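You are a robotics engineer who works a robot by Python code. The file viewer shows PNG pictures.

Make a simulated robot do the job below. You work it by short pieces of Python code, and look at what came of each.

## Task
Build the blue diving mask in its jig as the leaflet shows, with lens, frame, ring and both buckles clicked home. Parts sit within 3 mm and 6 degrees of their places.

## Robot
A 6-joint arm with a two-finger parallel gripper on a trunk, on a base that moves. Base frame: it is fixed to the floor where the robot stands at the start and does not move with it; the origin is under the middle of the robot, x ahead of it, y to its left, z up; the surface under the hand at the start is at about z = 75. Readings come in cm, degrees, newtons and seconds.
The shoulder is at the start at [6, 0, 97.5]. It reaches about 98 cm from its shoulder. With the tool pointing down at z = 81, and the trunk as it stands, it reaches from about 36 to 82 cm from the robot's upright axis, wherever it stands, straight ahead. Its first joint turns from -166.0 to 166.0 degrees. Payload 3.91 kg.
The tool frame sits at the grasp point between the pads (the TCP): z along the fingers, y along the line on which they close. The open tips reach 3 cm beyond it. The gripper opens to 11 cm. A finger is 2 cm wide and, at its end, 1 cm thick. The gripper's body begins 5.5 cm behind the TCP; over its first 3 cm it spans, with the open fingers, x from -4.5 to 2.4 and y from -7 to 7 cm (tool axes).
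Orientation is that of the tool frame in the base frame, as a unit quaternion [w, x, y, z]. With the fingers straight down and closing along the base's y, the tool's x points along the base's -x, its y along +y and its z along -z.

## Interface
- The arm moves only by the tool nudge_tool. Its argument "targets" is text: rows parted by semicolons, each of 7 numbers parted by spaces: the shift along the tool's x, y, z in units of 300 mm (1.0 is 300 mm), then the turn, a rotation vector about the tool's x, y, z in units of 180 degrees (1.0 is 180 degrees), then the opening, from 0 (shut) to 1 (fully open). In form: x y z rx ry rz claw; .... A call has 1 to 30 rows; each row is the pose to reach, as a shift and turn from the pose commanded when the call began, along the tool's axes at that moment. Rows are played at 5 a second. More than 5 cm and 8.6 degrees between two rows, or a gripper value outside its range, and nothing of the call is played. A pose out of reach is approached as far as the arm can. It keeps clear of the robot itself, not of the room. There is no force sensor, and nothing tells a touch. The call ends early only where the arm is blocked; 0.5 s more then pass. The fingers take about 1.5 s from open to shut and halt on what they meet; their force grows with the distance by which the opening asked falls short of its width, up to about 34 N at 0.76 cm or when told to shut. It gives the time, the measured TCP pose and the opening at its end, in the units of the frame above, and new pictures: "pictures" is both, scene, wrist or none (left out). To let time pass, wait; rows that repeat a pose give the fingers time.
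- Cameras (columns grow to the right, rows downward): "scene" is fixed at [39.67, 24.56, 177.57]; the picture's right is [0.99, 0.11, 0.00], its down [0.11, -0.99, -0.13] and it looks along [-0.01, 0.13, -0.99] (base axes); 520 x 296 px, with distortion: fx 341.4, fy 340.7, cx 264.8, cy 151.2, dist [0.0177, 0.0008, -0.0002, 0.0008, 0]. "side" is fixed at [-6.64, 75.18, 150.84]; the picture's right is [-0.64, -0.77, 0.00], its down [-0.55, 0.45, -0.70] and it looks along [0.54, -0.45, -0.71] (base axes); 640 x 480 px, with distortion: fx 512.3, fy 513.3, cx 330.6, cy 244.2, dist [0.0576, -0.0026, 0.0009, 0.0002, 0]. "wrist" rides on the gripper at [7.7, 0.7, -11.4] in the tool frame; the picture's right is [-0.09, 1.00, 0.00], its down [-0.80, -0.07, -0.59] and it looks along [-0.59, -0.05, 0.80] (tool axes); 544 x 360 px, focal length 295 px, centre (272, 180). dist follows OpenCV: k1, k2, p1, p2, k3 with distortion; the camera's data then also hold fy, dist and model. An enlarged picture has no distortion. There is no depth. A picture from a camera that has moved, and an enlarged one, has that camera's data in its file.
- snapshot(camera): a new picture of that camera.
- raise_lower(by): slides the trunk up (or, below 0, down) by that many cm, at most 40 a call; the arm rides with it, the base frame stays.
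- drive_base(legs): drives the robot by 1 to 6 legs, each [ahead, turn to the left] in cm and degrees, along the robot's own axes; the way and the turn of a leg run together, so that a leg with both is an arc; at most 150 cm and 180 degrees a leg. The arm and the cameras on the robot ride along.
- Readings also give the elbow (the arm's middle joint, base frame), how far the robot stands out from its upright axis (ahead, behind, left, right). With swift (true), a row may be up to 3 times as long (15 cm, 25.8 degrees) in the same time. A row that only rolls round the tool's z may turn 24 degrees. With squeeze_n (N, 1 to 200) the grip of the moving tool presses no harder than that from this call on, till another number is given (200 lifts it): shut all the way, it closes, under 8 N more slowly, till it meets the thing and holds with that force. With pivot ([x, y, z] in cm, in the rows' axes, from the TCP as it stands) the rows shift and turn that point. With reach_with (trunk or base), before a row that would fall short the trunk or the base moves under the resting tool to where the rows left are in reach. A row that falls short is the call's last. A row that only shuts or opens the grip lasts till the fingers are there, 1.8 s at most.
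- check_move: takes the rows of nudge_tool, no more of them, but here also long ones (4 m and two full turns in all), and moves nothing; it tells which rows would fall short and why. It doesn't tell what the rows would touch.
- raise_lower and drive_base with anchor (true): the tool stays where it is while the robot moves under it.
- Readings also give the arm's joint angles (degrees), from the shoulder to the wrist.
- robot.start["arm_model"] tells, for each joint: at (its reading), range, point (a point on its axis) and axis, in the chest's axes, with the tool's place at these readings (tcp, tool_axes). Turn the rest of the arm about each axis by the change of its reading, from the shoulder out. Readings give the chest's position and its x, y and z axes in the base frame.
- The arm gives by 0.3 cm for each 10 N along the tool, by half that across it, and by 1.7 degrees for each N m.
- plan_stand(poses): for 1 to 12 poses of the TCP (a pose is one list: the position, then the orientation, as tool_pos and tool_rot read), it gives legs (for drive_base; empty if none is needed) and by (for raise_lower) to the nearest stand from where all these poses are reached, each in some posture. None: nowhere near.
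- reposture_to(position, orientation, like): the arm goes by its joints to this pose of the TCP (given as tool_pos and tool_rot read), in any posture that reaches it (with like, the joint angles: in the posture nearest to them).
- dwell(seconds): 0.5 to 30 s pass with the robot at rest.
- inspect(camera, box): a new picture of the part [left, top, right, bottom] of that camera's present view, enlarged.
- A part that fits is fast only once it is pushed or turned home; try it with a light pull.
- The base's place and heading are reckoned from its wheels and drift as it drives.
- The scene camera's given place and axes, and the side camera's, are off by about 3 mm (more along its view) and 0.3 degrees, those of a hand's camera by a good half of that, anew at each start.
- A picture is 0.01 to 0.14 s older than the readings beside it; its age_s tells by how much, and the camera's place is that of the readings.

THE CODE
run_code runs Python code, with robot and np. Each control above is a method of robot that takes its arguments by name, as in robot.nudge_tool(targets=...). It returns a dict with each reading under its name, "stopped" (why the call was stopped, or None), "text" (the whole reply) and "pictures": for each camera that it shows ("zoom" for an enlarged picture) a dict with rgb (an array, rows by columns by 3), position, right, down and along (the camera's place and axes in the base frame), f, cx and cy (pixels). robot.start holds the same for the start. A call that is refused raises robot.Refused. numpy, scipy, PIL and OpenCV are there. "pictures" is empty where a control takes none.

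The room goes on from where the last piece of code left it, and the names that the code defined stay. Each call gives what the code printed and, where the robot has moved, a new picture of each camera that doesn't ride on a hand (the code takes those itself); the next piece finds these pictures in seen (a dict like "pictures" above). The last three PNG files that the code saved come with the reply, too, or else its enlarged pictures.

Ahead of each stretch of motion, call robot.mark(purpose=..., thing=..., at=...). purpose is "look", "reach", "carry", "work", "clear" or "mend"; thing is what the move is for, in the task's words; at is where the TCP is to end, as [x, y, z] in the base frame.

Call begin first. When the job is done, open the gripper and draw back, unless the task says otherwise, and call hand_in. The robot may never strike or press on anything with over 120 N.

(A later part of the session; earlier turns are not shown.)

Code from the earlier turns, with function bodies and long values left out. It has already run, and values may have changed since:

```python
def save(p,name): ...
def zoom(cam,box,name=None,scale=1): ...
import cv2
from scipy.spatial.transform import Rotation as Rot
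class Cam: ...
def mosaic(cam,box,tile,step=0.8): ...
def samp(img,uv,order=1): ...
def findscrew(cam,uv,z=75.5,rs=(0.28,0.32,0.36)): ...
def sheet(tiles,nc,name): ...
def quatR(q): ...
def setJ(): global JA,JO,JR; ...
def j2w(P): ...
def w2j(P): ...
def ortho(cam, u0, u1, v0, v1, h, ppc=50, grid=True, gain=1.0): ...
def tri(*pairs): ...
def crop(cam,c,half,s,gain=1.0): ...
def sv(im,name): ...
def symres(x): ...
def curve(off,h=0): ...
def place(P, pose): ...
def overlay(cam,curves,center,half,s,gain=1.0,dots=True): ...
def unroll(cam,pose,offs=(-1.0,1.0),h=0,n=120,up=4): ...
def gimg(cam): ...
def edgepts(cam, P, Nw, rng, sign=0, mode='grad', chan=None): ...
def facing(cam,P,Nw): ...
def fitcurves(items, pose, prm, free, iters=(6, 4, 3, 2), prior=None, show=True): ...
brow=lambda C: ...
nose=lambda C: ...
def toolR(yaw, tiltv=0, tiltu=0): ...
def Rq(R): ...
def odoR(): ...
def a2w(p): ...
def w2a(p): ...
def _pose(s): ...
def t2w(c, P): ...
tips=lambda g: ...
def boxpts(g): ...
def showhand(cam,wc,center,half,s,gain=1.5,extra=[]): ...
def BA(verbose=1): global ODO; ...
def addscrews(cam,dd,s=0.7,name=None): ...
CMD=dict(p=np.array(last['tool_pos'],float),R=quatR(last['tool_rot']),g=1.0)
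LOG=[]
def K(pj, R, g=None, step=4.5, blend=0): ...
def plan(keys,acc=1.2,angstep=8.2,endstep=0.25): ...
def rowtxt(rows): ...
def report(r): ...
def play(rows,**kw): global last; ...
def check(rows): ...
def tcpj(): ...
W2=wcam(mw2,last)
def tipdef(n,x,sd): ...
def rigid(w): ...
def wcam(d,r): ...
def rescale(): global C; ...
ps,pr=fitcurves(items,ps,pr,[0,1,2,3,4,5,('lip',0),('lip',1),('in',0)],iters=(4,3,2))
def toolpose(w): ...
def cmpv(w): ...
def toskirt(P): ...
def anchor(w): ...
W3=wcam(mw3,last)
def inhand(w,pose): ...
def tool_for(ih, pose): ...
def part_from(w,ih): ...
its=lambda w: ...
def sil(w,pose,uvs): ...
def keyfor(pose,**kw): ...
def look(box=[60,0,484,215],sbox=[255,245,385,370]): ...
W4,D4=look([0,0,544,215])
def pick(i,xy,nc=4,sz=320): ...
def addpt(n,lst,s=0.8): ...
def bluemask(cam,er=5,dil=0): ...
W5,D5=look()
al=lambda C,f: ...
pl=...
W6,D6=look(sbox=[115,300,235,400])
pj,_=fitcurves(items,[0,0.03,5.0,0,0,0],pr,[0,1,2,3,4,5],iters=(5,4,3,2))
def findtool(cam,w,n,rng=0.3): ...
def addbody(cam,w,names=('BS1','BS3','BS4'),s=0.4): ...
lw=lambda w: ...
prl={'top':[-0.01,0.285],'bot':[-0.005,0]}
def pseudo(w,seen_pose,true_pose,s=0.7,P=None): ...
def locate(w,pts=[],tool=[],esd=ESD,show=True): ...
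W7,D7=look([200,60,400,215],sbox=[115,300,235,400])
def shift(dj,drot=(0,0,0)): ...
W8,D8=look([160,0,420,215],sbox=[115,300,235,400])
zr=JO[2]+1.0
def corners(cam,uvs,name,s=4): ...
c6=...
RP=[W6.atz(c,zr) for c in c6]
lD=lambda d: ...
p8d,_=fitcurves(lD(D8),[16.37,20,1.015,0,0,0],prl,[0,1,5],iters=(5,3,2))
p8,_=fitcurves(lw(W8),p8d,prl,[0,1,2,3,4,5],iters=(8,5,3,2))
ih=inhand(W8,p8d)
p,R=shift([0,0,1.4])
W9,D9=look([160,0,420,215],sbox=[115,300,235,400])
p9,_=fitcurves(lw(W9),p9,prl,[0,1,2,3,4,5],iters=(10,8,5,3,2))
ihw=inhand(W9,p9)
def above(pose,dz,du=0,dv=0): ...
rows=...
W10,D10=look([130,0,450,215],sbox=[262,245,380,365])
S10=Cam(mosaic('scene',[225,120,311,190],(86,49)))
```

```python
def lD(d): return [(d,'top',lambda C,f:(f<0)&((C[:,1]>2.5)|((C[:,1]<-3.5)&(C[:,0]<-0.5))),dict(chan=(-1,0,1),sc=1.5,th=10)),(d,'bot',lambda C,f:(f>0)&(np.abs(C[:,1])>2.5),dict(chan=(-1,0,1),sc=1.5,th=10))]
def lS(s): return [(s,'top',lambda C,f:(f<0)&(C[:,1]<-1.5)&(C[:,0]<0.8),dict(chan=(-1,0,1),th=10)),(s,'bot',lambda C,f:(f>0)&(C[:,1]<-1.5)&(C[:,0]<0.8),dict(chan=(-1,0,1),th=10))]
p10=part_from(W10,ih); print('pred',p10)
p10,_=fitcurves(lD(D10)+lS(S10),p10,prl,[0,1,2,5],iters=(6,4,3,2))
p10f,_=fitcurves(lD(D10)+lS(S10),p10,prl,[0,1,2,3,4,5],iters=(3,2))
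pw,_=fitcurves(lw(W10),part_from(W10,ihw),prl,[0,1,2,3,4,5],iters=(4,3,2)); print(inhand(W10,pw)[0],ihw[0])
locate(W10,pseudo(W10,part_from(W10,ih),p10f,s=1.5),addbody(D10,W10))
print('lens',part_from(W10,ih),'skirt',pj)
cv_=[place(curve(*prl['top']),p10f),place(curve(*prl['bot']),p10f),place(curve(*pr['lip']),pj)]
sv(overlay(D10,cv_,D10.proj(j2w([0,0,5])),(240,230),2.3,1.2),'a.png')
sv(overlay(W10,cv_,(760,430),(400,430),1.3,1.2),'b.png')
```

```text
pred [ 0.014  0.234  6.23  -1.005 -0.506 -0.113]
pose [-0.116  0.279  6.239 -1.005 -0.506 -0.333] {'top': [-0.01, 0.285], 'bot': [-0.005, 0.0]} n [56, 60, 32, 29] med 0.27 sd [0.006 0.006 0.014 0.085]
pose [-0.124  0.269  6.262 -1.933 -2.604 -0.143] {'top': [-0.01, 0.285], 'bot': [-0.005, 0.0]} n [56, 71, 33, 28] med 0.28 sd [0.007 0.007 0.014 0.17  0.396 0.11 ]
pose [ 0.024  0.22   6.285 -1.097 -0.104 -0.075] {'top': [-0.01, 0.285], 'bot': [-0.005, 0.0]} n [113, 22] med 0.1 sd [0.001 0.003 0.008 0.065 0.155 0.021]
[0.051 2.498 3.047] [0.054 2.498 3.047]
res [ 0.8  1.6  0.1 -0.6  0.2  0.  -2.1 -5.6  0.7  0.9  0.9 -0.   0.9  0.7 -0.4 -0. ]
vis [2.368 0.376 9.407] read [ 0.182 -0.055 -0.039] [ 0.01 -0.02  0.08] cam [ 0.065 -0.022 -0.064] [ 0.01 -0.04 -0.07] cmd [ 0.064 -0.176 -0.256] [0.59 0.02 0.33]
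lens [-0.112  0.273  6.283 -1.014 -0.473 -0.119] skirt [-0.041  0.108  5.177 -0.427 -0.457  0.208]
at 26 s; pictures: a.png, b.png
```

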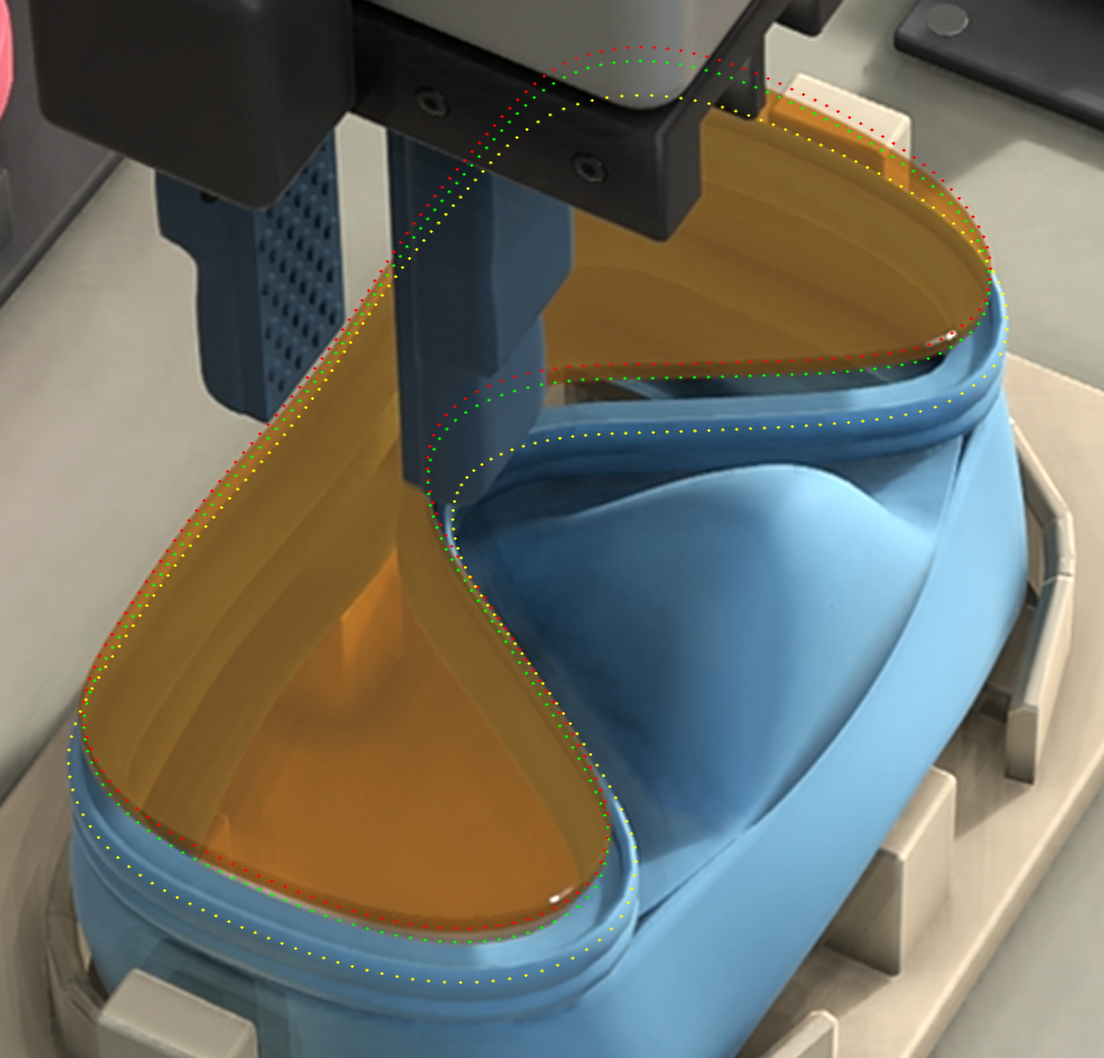

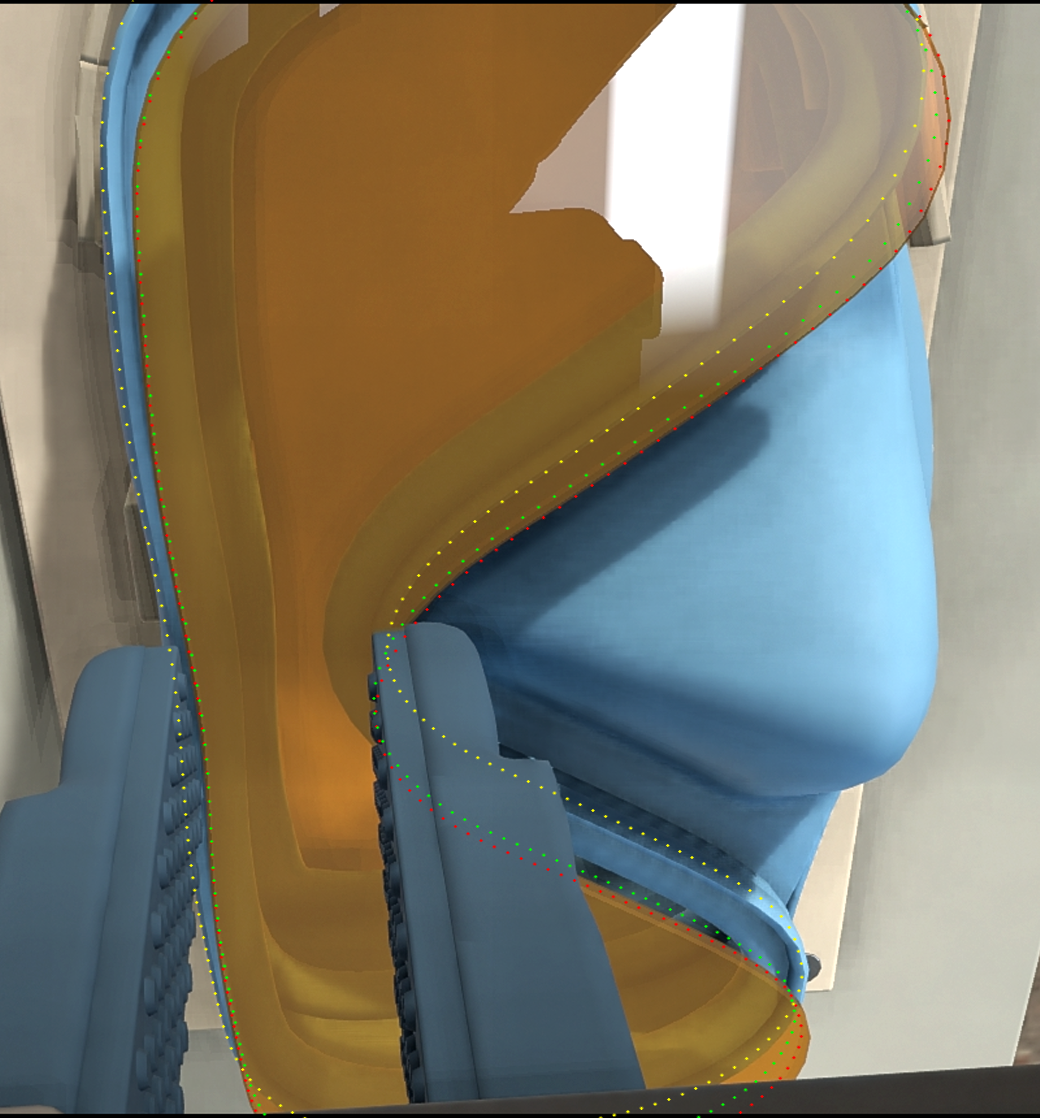

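```python
am=robot.start['arm_model']; JI=[0,1,3,4,5,6]
AX=np.array(am['axis']); AP=np.array(am['point']); AT=np.array(am['at'])
chest_p=np.array([8.3,3.85,97.5]); chest_R=Rot.from_euler('z',60.5,degrees=True).as_matrix()
def fk(q):
    R=np.eye(3); t=np.zeros(3); J=[]
    for i,a in zip(JI,q):
        ax=AX[i]/np.linalg.norm(AX[i]); J.append((R@ax,R@AP[i]+t))
        Ri=Rot.from_rotvec(ax*np.radians(a-AT[i])).as_matrix(); t=t+R@(AP[i]-Ri@AP[i]); R=R@Ri
    p=R@np.array(am['tcp'])+t; Rt=R@np.array(am['tool_axes']).T
    Jm=np.array([np.r_[chest_R@np.cross(a,p-o)*np.pi/180,chest_R@a] for a,o in J]).T
    return chest_R@p+chest_p,chest_R@Rt,Jm
def ik(p,R,q):
    q=np.array(q,float)
    for _ in range(20):
        pp,RR,Jm=fk(q); e=np.r_[p-pp,np.degrees(Rot.from_matrix(R@RR.T).as_rotvec())]; dq=np.linalg.solve(Jm,e); q+=dq
        if np.abs(dq).max()<1e-5: break
    return q
def H(p,R): M=np.eye(4); M[:3,:3]=R; M[:3,3]=p; return M
# undo my re-anchorings
def visH(w): p,R=toolpose(w); return H(w2a(j2w(p)),odoR().T@R)
corr=np.eye(4); anch={0:W2,2:W4,5:W6}; views={0:W2,1:W3,2:W4,3:W5,5:W6,6:W7,7:W8,8:W9,9:W10}
TC=[]
for i,(p,R,r) in enumerate(LOG):
    TC.append(corr@H(p,R))
    if i in anch: corr=corr@H(p,R)@np.linalg.inv(visH(anch[i]))
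print(len(LOG))
qprev=None
for i,(T_,(p,R,r)) in enumerate(zip(TC,LOG)):
    qm=np.array(r['joint angles'])[JI]; qc=ik(T_[:3,3],T_[:3,:3],qm)
    Tv=visH(views[i]) if i in views else H(r['tool_pos'],quatR(r['tool_rot']))
    qv=ik(Tv[:3,3],Tv[:3,:3],qm)
    print(i,'dq_cmd',np.round(qc-qprev,1) if qprev is not None else '',' read-cmd',np.round(qm-qc,2),' vis-cmd',np.round(qv-qc,2)); qprev=qc
```

```text
10
0 dq_cmd   read-cmd [-0.04  0.07 -0.32 -0.15  0.27  0.14]  vis-cmd [ 0.01  0.05 -0.19 -0.19  0.23  0.2 ]
1 dq_cmd [ 0.5  4.9  0.6 -0.3 -5.4  0.2]  read-cmd [ 0.04  0.08 -0.21  0.25  0.08 -0.3 ]  vis-cmd [ 0.04  0.1  -0.05  0.31 -0.14 -0.26]
2 dq_cmd [ 21.4 -15.6  22.8   6.9  -4.8 -26.9]  read-cmd [-0.09  0.02 -0.06  0.13  0.   -0.16]  vis-cmd [-0.04 -0.06  0.03  0.13 -0.02 -0.26]
3 dq_cmd [ 0.7  2.9  0.9  2.4 -4.6 -2.9]  read-cmd [-0.14 -0.24 -0.13 -0.1   0.36  0.28]  vis-cmd [-0.13 -0.36  0.11 -0.04  0.25  0.13]
4 dq_cmd [ 0. -0.  0.  0. -0.  0.]  read-cmd [-0.14  0.06 -0.03 -0.1   0.16  0.18]  vis-cmd [-0.24  0.08 -0.17  0.03  0.21  0.11]
5 dq_cmd [ -8.2  29.5 -60.2  -2.1  33.   10.4]  read-cmd [-0.02  0.27 -0.57  0.17  0.64 -0.14]  vis-cmd [ 0.09  0.01  0.23  0.54 -0.32 -0.48]
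6 dq_cmd [-0.2  1.6  0.3 -0.5 -1.9  0.4]  read-cmd [-0.04 -0.02  0.03  0.06 -0.01 -0.  ]  vis-cmd [ 0.   -0.1   0.29  0.22 -0.24 -0.04]
7 dq_cmd [ 0.1  0.1 -0.1  0.3 -0.1 -0.3]  read-cmd [-0.1   0.05 -0.22 -0.21  0.2   0.4 ]  vis-cmd [-0.11 -0.08  0.07 -0.02  0.03  0.29]
8 dq_cmd [-0.  -1.1 -0.2  0.   1.3  0. ]  read-cmd [-0.09  0.02  0.02 -0.21  0.09  0.3 ]  vis-cmd [-0.16  0.1  -0.03 -0.24  0.03  0.39]
9 dq_cmd [  8.8 -31.5  52.7  -2.  -21.5  -7.3]  read-cmd [-0.21  0.2  -0.22 -0.16  0.26  0.54]  vis-cmd [-0.26  0.05 -0.14 -0.1   0.32  0.56]
at 26 s; pictures: none, as the robot has not moved
```

```python
ROWS=[]
def lensnow(W,D,S=None):
    p=part_from(W,ih)
    it=lD(D)+(lS(S) if S is not None else [])
    p,_=fitcurves(it,p,prl,[0,1,2,5],iters=(5,4,3,2))
    return p
anchor(W10)
tgt=above(pj,0.42); tgt[5]+=0.1
r=play(plan([keyfor(tgt,step=0.3)]))
W11,D11=look([130,0,450,215],sbox=[262,245,380,365]); S11=Cam(mosaic('scene',[225,120,311,190],(86,49)))
p11=lensnow(W11,D11,S11)
locate(W11,pseudo(W11,part_from(W11,ih),p11,s=2),addbody(D11,W11))
print('lens',part_from(W11,ih),'skirt',pj)
cv_=[place(curve(*prl['top']),p11),place(curve(*prl['bot']),p11),place(curve(*pr['lip']),pj)]
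sv(overlay(D11,cv_[2:],D11.proj(j2w([0,0,5])),(240,230),2.3,1.2),'a.png')
sv(overlay(W11,cv_[2:],(760,430),(400,430),1.3,1.2),'b.png')
sv(overlay(S11,cv_[2:],S11.proj(j2w([0,-4,5])),(130,100),4,1.),'c.png')
```

```text
t 26.9 stopped None grip 1.84 TCP jig [2.468 0.149 8.637] meas-cmd (jig axes) [ 0.033 -0.052 -0.083] rot [-0.102 -0.133  0.064] J [12.8, 22.5, 0.0, 122.2, -1.8, 35.0, -63.8] trunk [-40.0, 21.0]
pose [-0.017 -0.012  5.531 -0.52  -0.633  0.138] {'top': [-0.01, 0.285], 'bot': [-0.005, 0.0]} n [56, 72, 31, 29] med 0.17 sd [0.004 0.004 0.007 0.045]
res [ 0.7 -0.3  0.2  0.6 -0.4 -0.4 -0.7 -0.1  0.  -0.3  0.2 -0.   0.7  0.3 -0.5 -0. ]
vis [2.456 0.074 8.684] read [ 0.012  0.075 -0.046] [-0.01  0.01  0.07] cam [-0.089  0.008  0.026] [ 0.02 -0.08  0.05] cmd [-0.02   0.126  0.037] [0.09 0.15 0.01]
lens [-0.016 -0.02   5.554 -0.522 -0.602  0.301] skirt [-0.041  0.108  5.177 -0.427 -0.457  0.208]
at 27 s; pictures: scene, side, a.png, b.png, c.png
```

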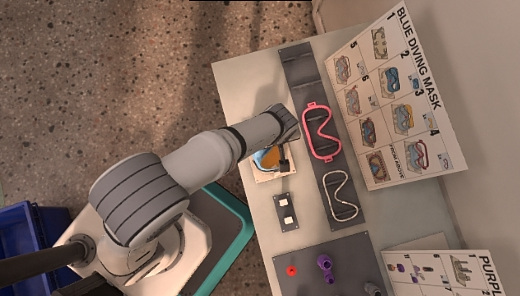

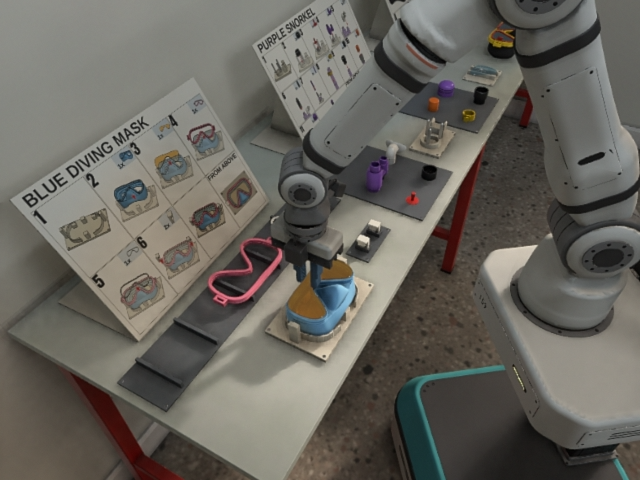

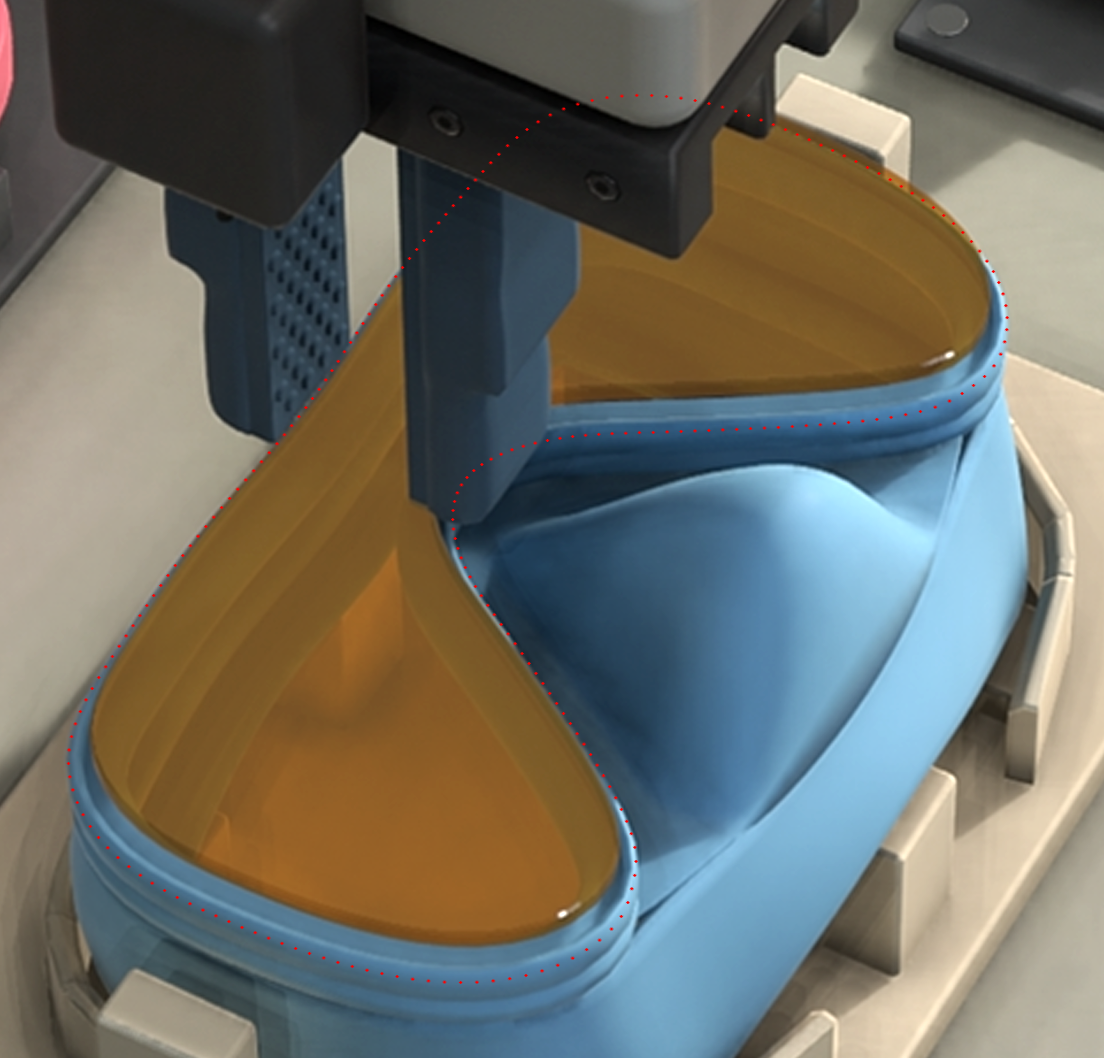

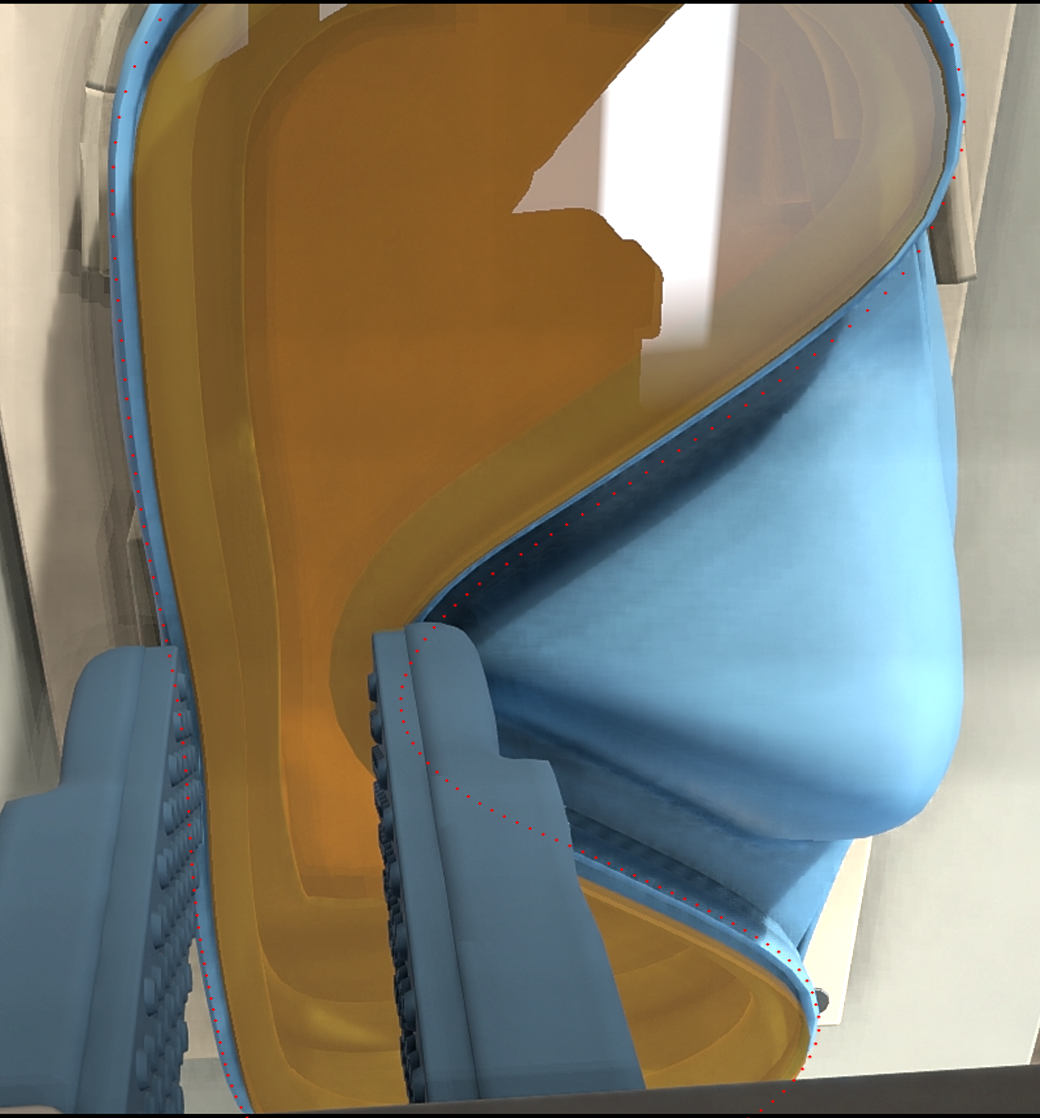

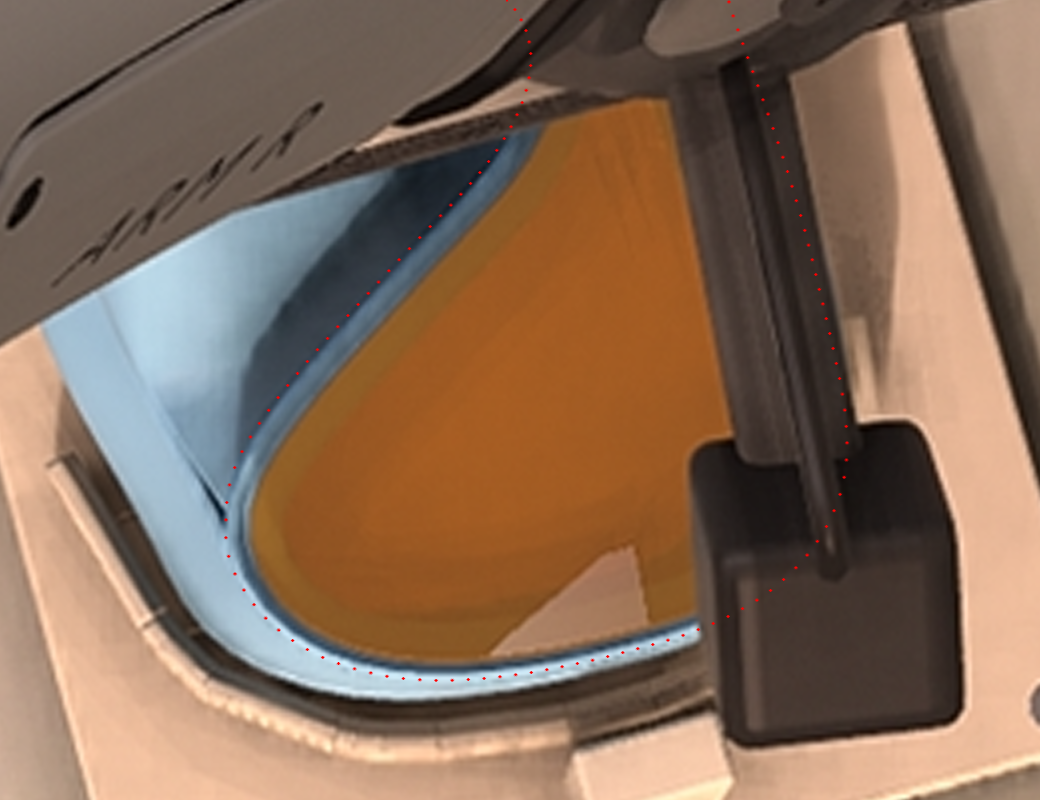

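```python
a=shift([0.0,0.12,-0.06]); b=shift([0.0,0.12,-0.2]); c_=shift([0,0.12,-0.36])
r=play([(a[0],a[1],0),(b[0],b[1],0),(c_[0],c_[1],0)])
def station(box=[130,0,450,215]):
    W,D=look(box,sbox=[262,245,380,365]); S=Cam(mosaic('scene',[225,120,311,190],(86,49))); return W,D,S
W12,D12,S12=station()
p12=lensnow(W12,D12,S12)
pw,_=fitcurves(lw(W12),part_from(W12,ihw),prl,[0,1,2,3,4,5],iters=(4,3,2)); print(inhand(W12,pw)[0],ihw[0])
locate(W12,pseudo(W12,part_from(W12,ih),p12,s=2),addbody(D12,W12))
print('lens',part_from(W12,ih),'skirt',pj)
sv(overlay(D12,cv_[2:],D12.proj(j2w([0,0,5])),(240,230),2.3,1.2),'a.png')
sv(overlay(W12,[],(760,430),(400,430),1.3,1.2),'b.png')
```

```text
t 27.8 stopped None grip 1.84 TCP jig [2.601 0.235 8.347] meas-cmd (jig axes) [ 0.166 -0.086 -0.013] rot [-0.102 -0.133  0.064] J [12.7, 23.0, 0.0, 122.1, -1.8, 34.7, -63.7] trunk [-40.0, 21.0]
pose [-0.011  0.134  5.33  -0.487 -0.631  0.117] {'top': [-0.01, 0.285], 'bot': [-0.005, 0.0]} n [56, 72, 31, 30] med 0.19 sd [0.004 0.004 0.008 0.051]
pose [ 0.072  0.089  5.356 -0.261  0.394  0.402] {'top': [-0.01, 0.285], 'bot': [-0.005, 0.0]} n [114, 22] med 0.1 sd [0.001 0.003 0.008 0.065 0.153 0.021]
[0.057 2.498 3.007] [0.054 2.498 3.047]
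res [ 0.6 -0.5  0.7  0.3 -0.5 -0.  -0.4  0.3  0.  -0.1  0.3  0.   1.   0.3 -0.6 -0.2]
vis [2.463 0.229 8.451] read [ 0.138  0.006 -0.104] [-0.03 -0.    0.08] cam [-0.001 -0.055 -0.013] [ 0.06 -0.09  0.07] cmd [-0.027  0.092 -0.091] [0.07 0.13 0.02]
lens [-0.01   0.136  5.322 -0.497 -0.587  0.289] skirt [-0.041  0.108  5.177 -0.427 -0.457  0.208]
at 28 s; pictures: scene, side, a.png, b.png
```

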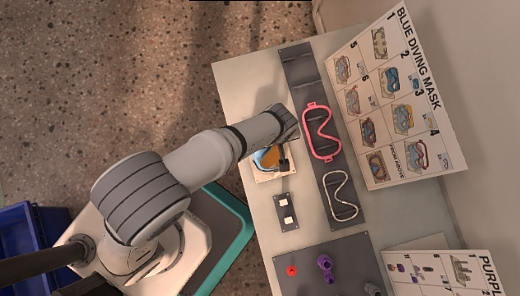

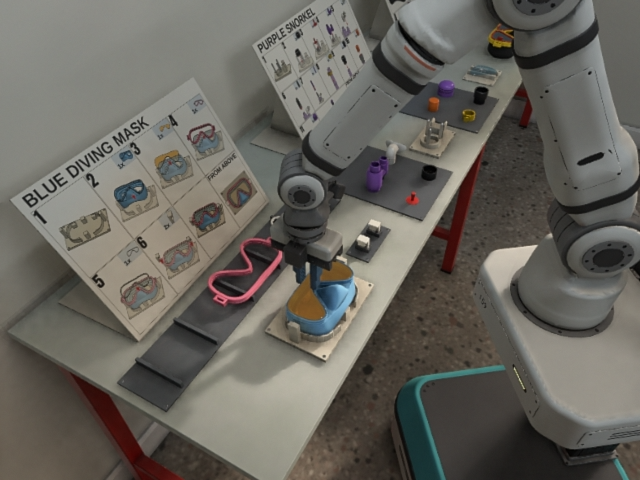

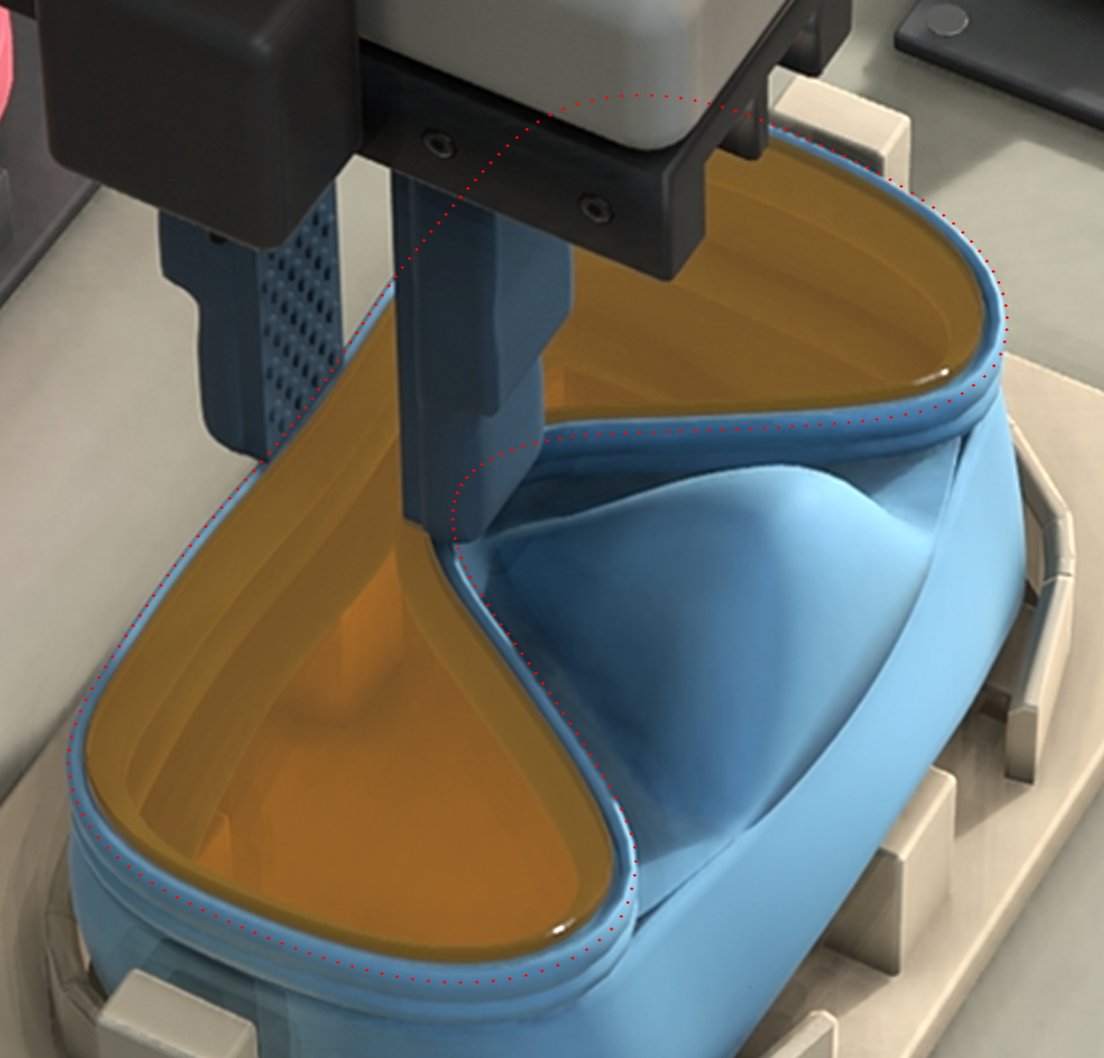

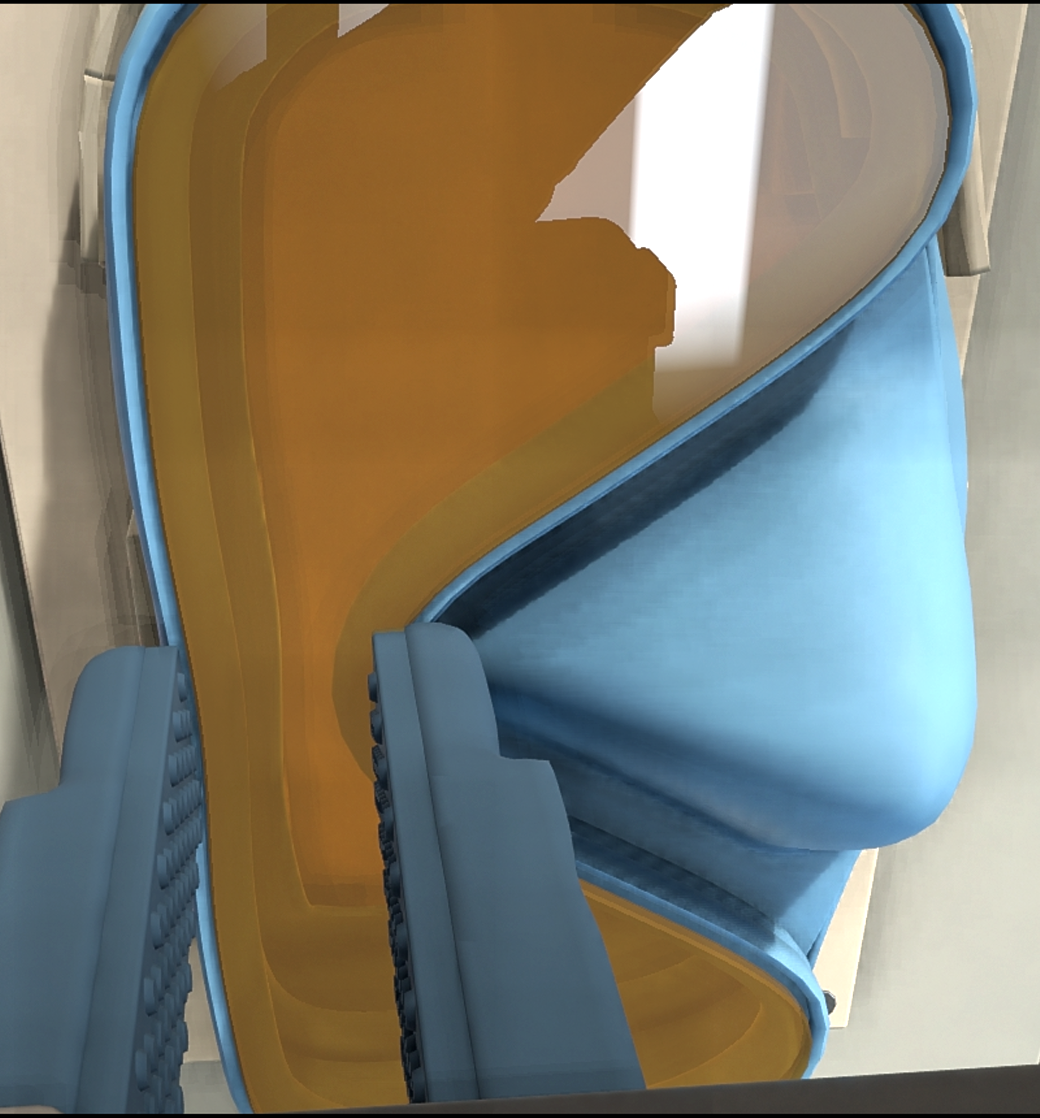

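```python
p0=tcpj()
robot.mark(purpose='work',thing='lens',at=[float(a) for a in w2a(j2w([0.4,0.1,8.0]))])
r=play([(CMD['p'],CMD['R'],2.6/11.03)],squeeze_n=200)
Rp=toolR(-90+0.2,-0.45,-0.43)
rows=plan([K(p0+[0,0,2.9],toolR(-18),g=2.6/11.03,step=1.5,blend=1.0),K([0.4,0.15,11.5],toolR(-72),g=8/11.03,blend=1.0),K([0.4,0.15,9.2],Rp,g=8/11.03,step=1.5)])
# keep the first 8 mm of the rise free of turning
rows=[(shift([0,0,0.35])[0],CMD['R'],2.6/11.03)]+[(p+ (np.array([0,0,1.])*max(0,0.9-(p[2]-CMD['p'][2])) if i<2 else 0),R,g) for i,(p,R,g) in enumerate(rows)]
for p,R,g in rows: print(w2j(a2w(p)),np.round(Rot.from_matrix(odoR()@R@toolR(0).T).as_rotvec()[2]*57.3,1),round(g*11.03,1))
check(rows)
```

```text
t 28.3 stopped None grip 2.65 TCP jig [2.556 0.231 8.277] meas-cmd (jig axes) [ 0.121 -0.089 -0.083] rot [ 0.442 -0.313  0.068] J [12.9, 22.9, 0.0, 122.3, -1.1, 34.1, -64.4] trunk [-40.0, 21.0]
[2.435 0.321 8.711] 0.4 2.6
[2.435 0.321 9.261] -1.4 2.6
[2.435 0.321 9.261] -5.1 2.6
[ 2.435  0.321 10.132] -10.8 2.6
[ 2.181  0.299 11.047] -18.4 2.6
[ 2.01   0.285 11.192] -26.2 3.4
[ 1.795  0.267 11.298] -34.0 4.2
[ 1.535  0.245 11.364] -41.8 5.0
[ 1.248  0.221 11.395] -49.6 5.8
[ 0.997  0.2   11.38 ] -57.5 6.5
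[ 0.79   0.183 11.316] -65.3 7.3
[ 0.582  0.165 11.152] -73.1 8.0
[ 0.4    0.15  10.435] -80.2 8.0
[0.4   0.15  9.767] -85.4 8.0
[0.4   0.15  9.356] -88.6 8.0
[0.4  0.15 9.2 ] -89.8 8.0
16 rows; every row is in reach
at 28 s; pictures: scene, side
```

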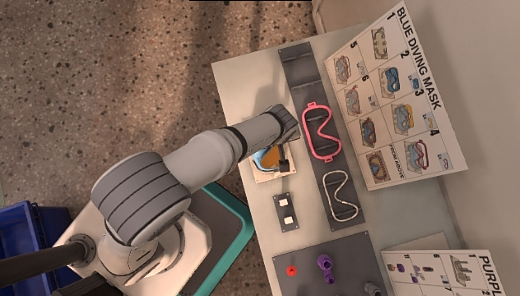

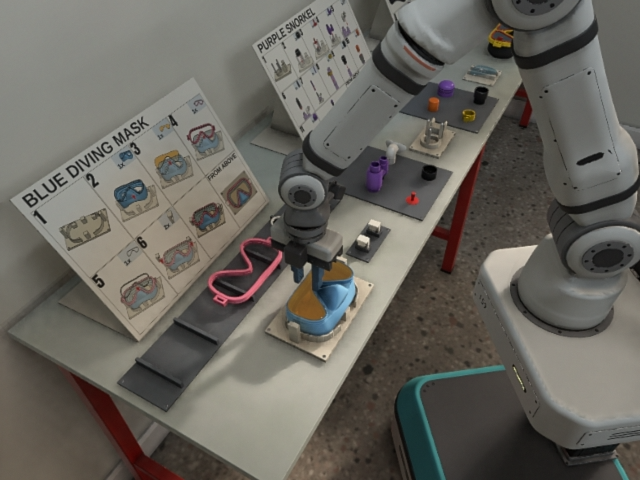

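```python
W13,D13,S13=station()
p13,_=fitcurves(lD(D13)+lS(S13),p12,prl,[0,1,2,3,5],iters=(5,4,3,2))
sv(overlay(D13,cv_[2:],D13.proj(j2w([0,0,5])),(240,230),2.3,1.2),'a.png')
sv(overlay(W13,[],(760,430),(400,430),1.3,1.2),'b.png')
```

```text
pose [-0.006  0.126  5.345 -0.363 -0.631  0.391] {'top': [-0.01, 0.285], 'bot': [-0.005, 0.0]} n [57, 71, 31, 30] med 0.24 sd [0.006 0.006 0.011 0.125 0.076]
at 28 s; pictures: a.png, b.png
```

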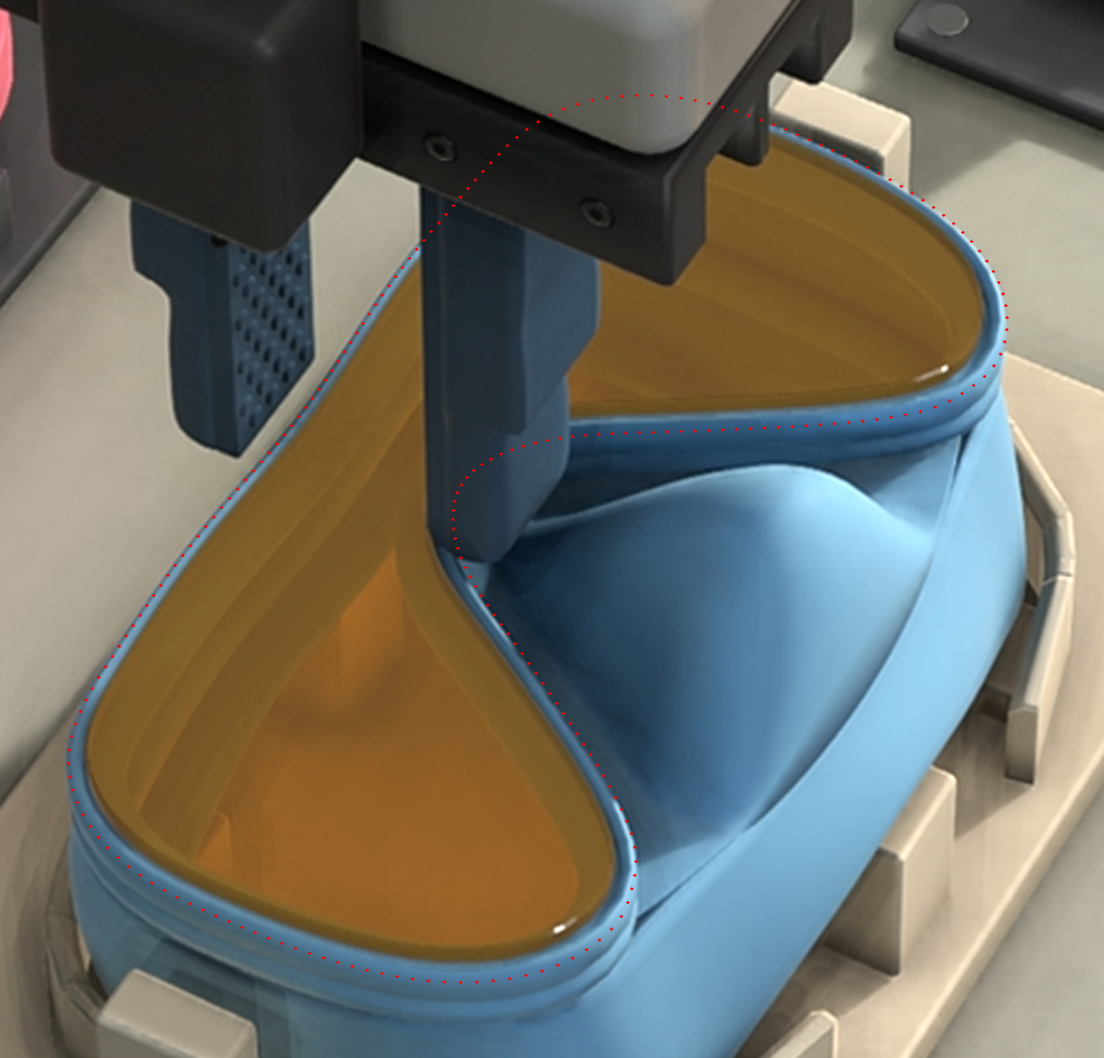

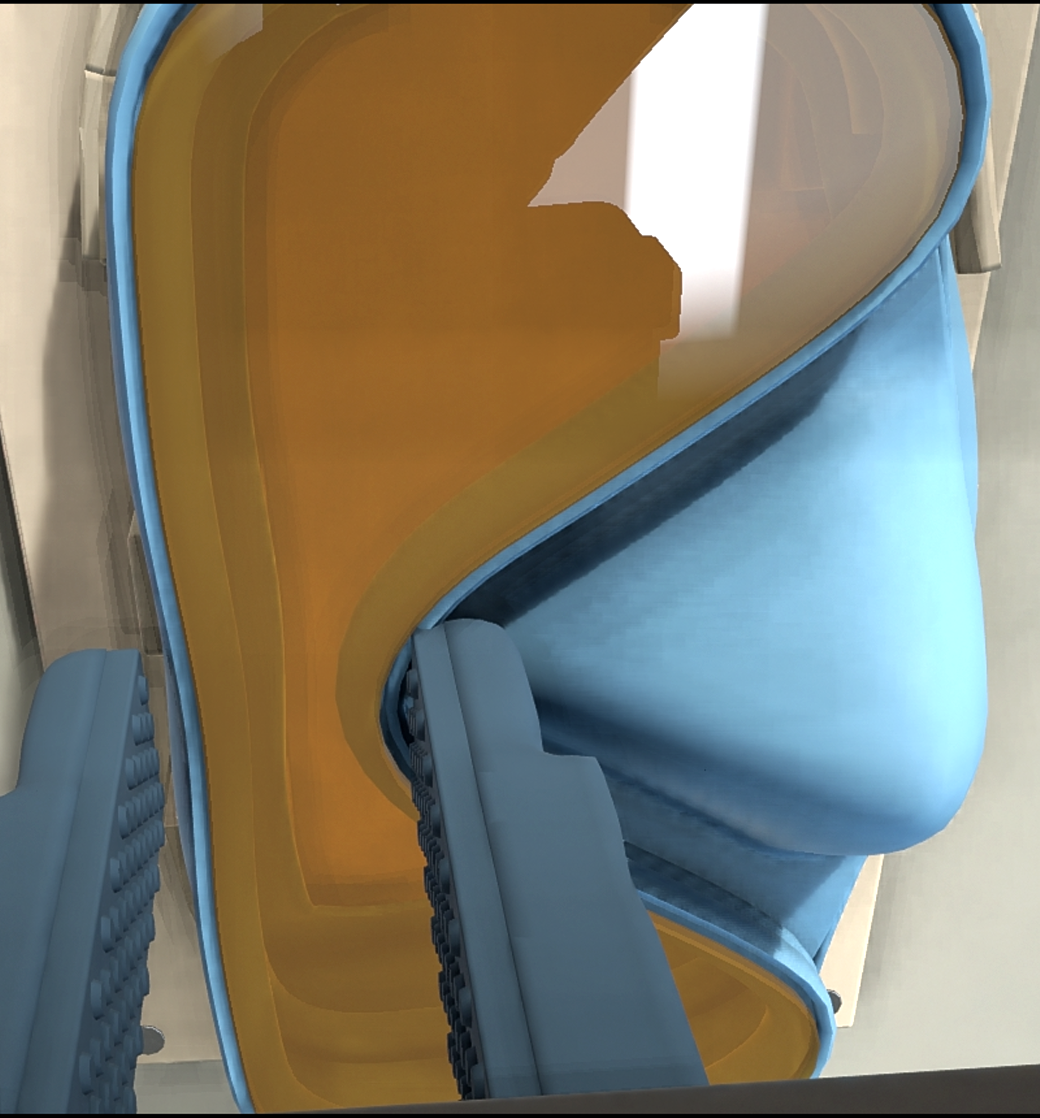

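```python
rows=plan([K(p0+[0,0,1.0],odoR()@CMD['R'],g=2.6/11.03,step=1.0),K(p0+[0,0,2.9],toolR(-12),g=2.6/11.03,step=1.5,blend=0.8),K([0.4,0.15,11.3],toolR(-76),g=8/11.03,blend=0.8),K([0.4,0.15,9.2],Rp,g=8/11.03,step=1.0),K([0.4,0.15,7.65],Rp,g=8/11.03,step=0.3)])
check(rows)
r=play(rows)
W14,D14,S14=station([60,0,484,215])
sv(overlay(D14,cv_[2:],D14.proj(j2w([0,0,5])),(240,230),2.3,1.2),'a.png')
sv(W14.rgb,'b.png')
sv(overlay(S14,cv_[2:],S14.proj(j2w([0,-4,5])),(130,100),4,1.),'c.png')
```

```text
20 rows; every row is in reach
t 32.7 stopped None grip 7.99 TCP jig [0.637 0.12  8.487] meas-cmd (jig axes) [ 0.237 -0.03   0.837] rot [ 0.32  -0.105  0.308] J [12.1, 21.1, 0.0, 125.4, -0.7, 33.1, 26.0] trunk [-40.0, 21.0]
at 33 s; pictures: scene, side, a.png, b.png, c.png
```

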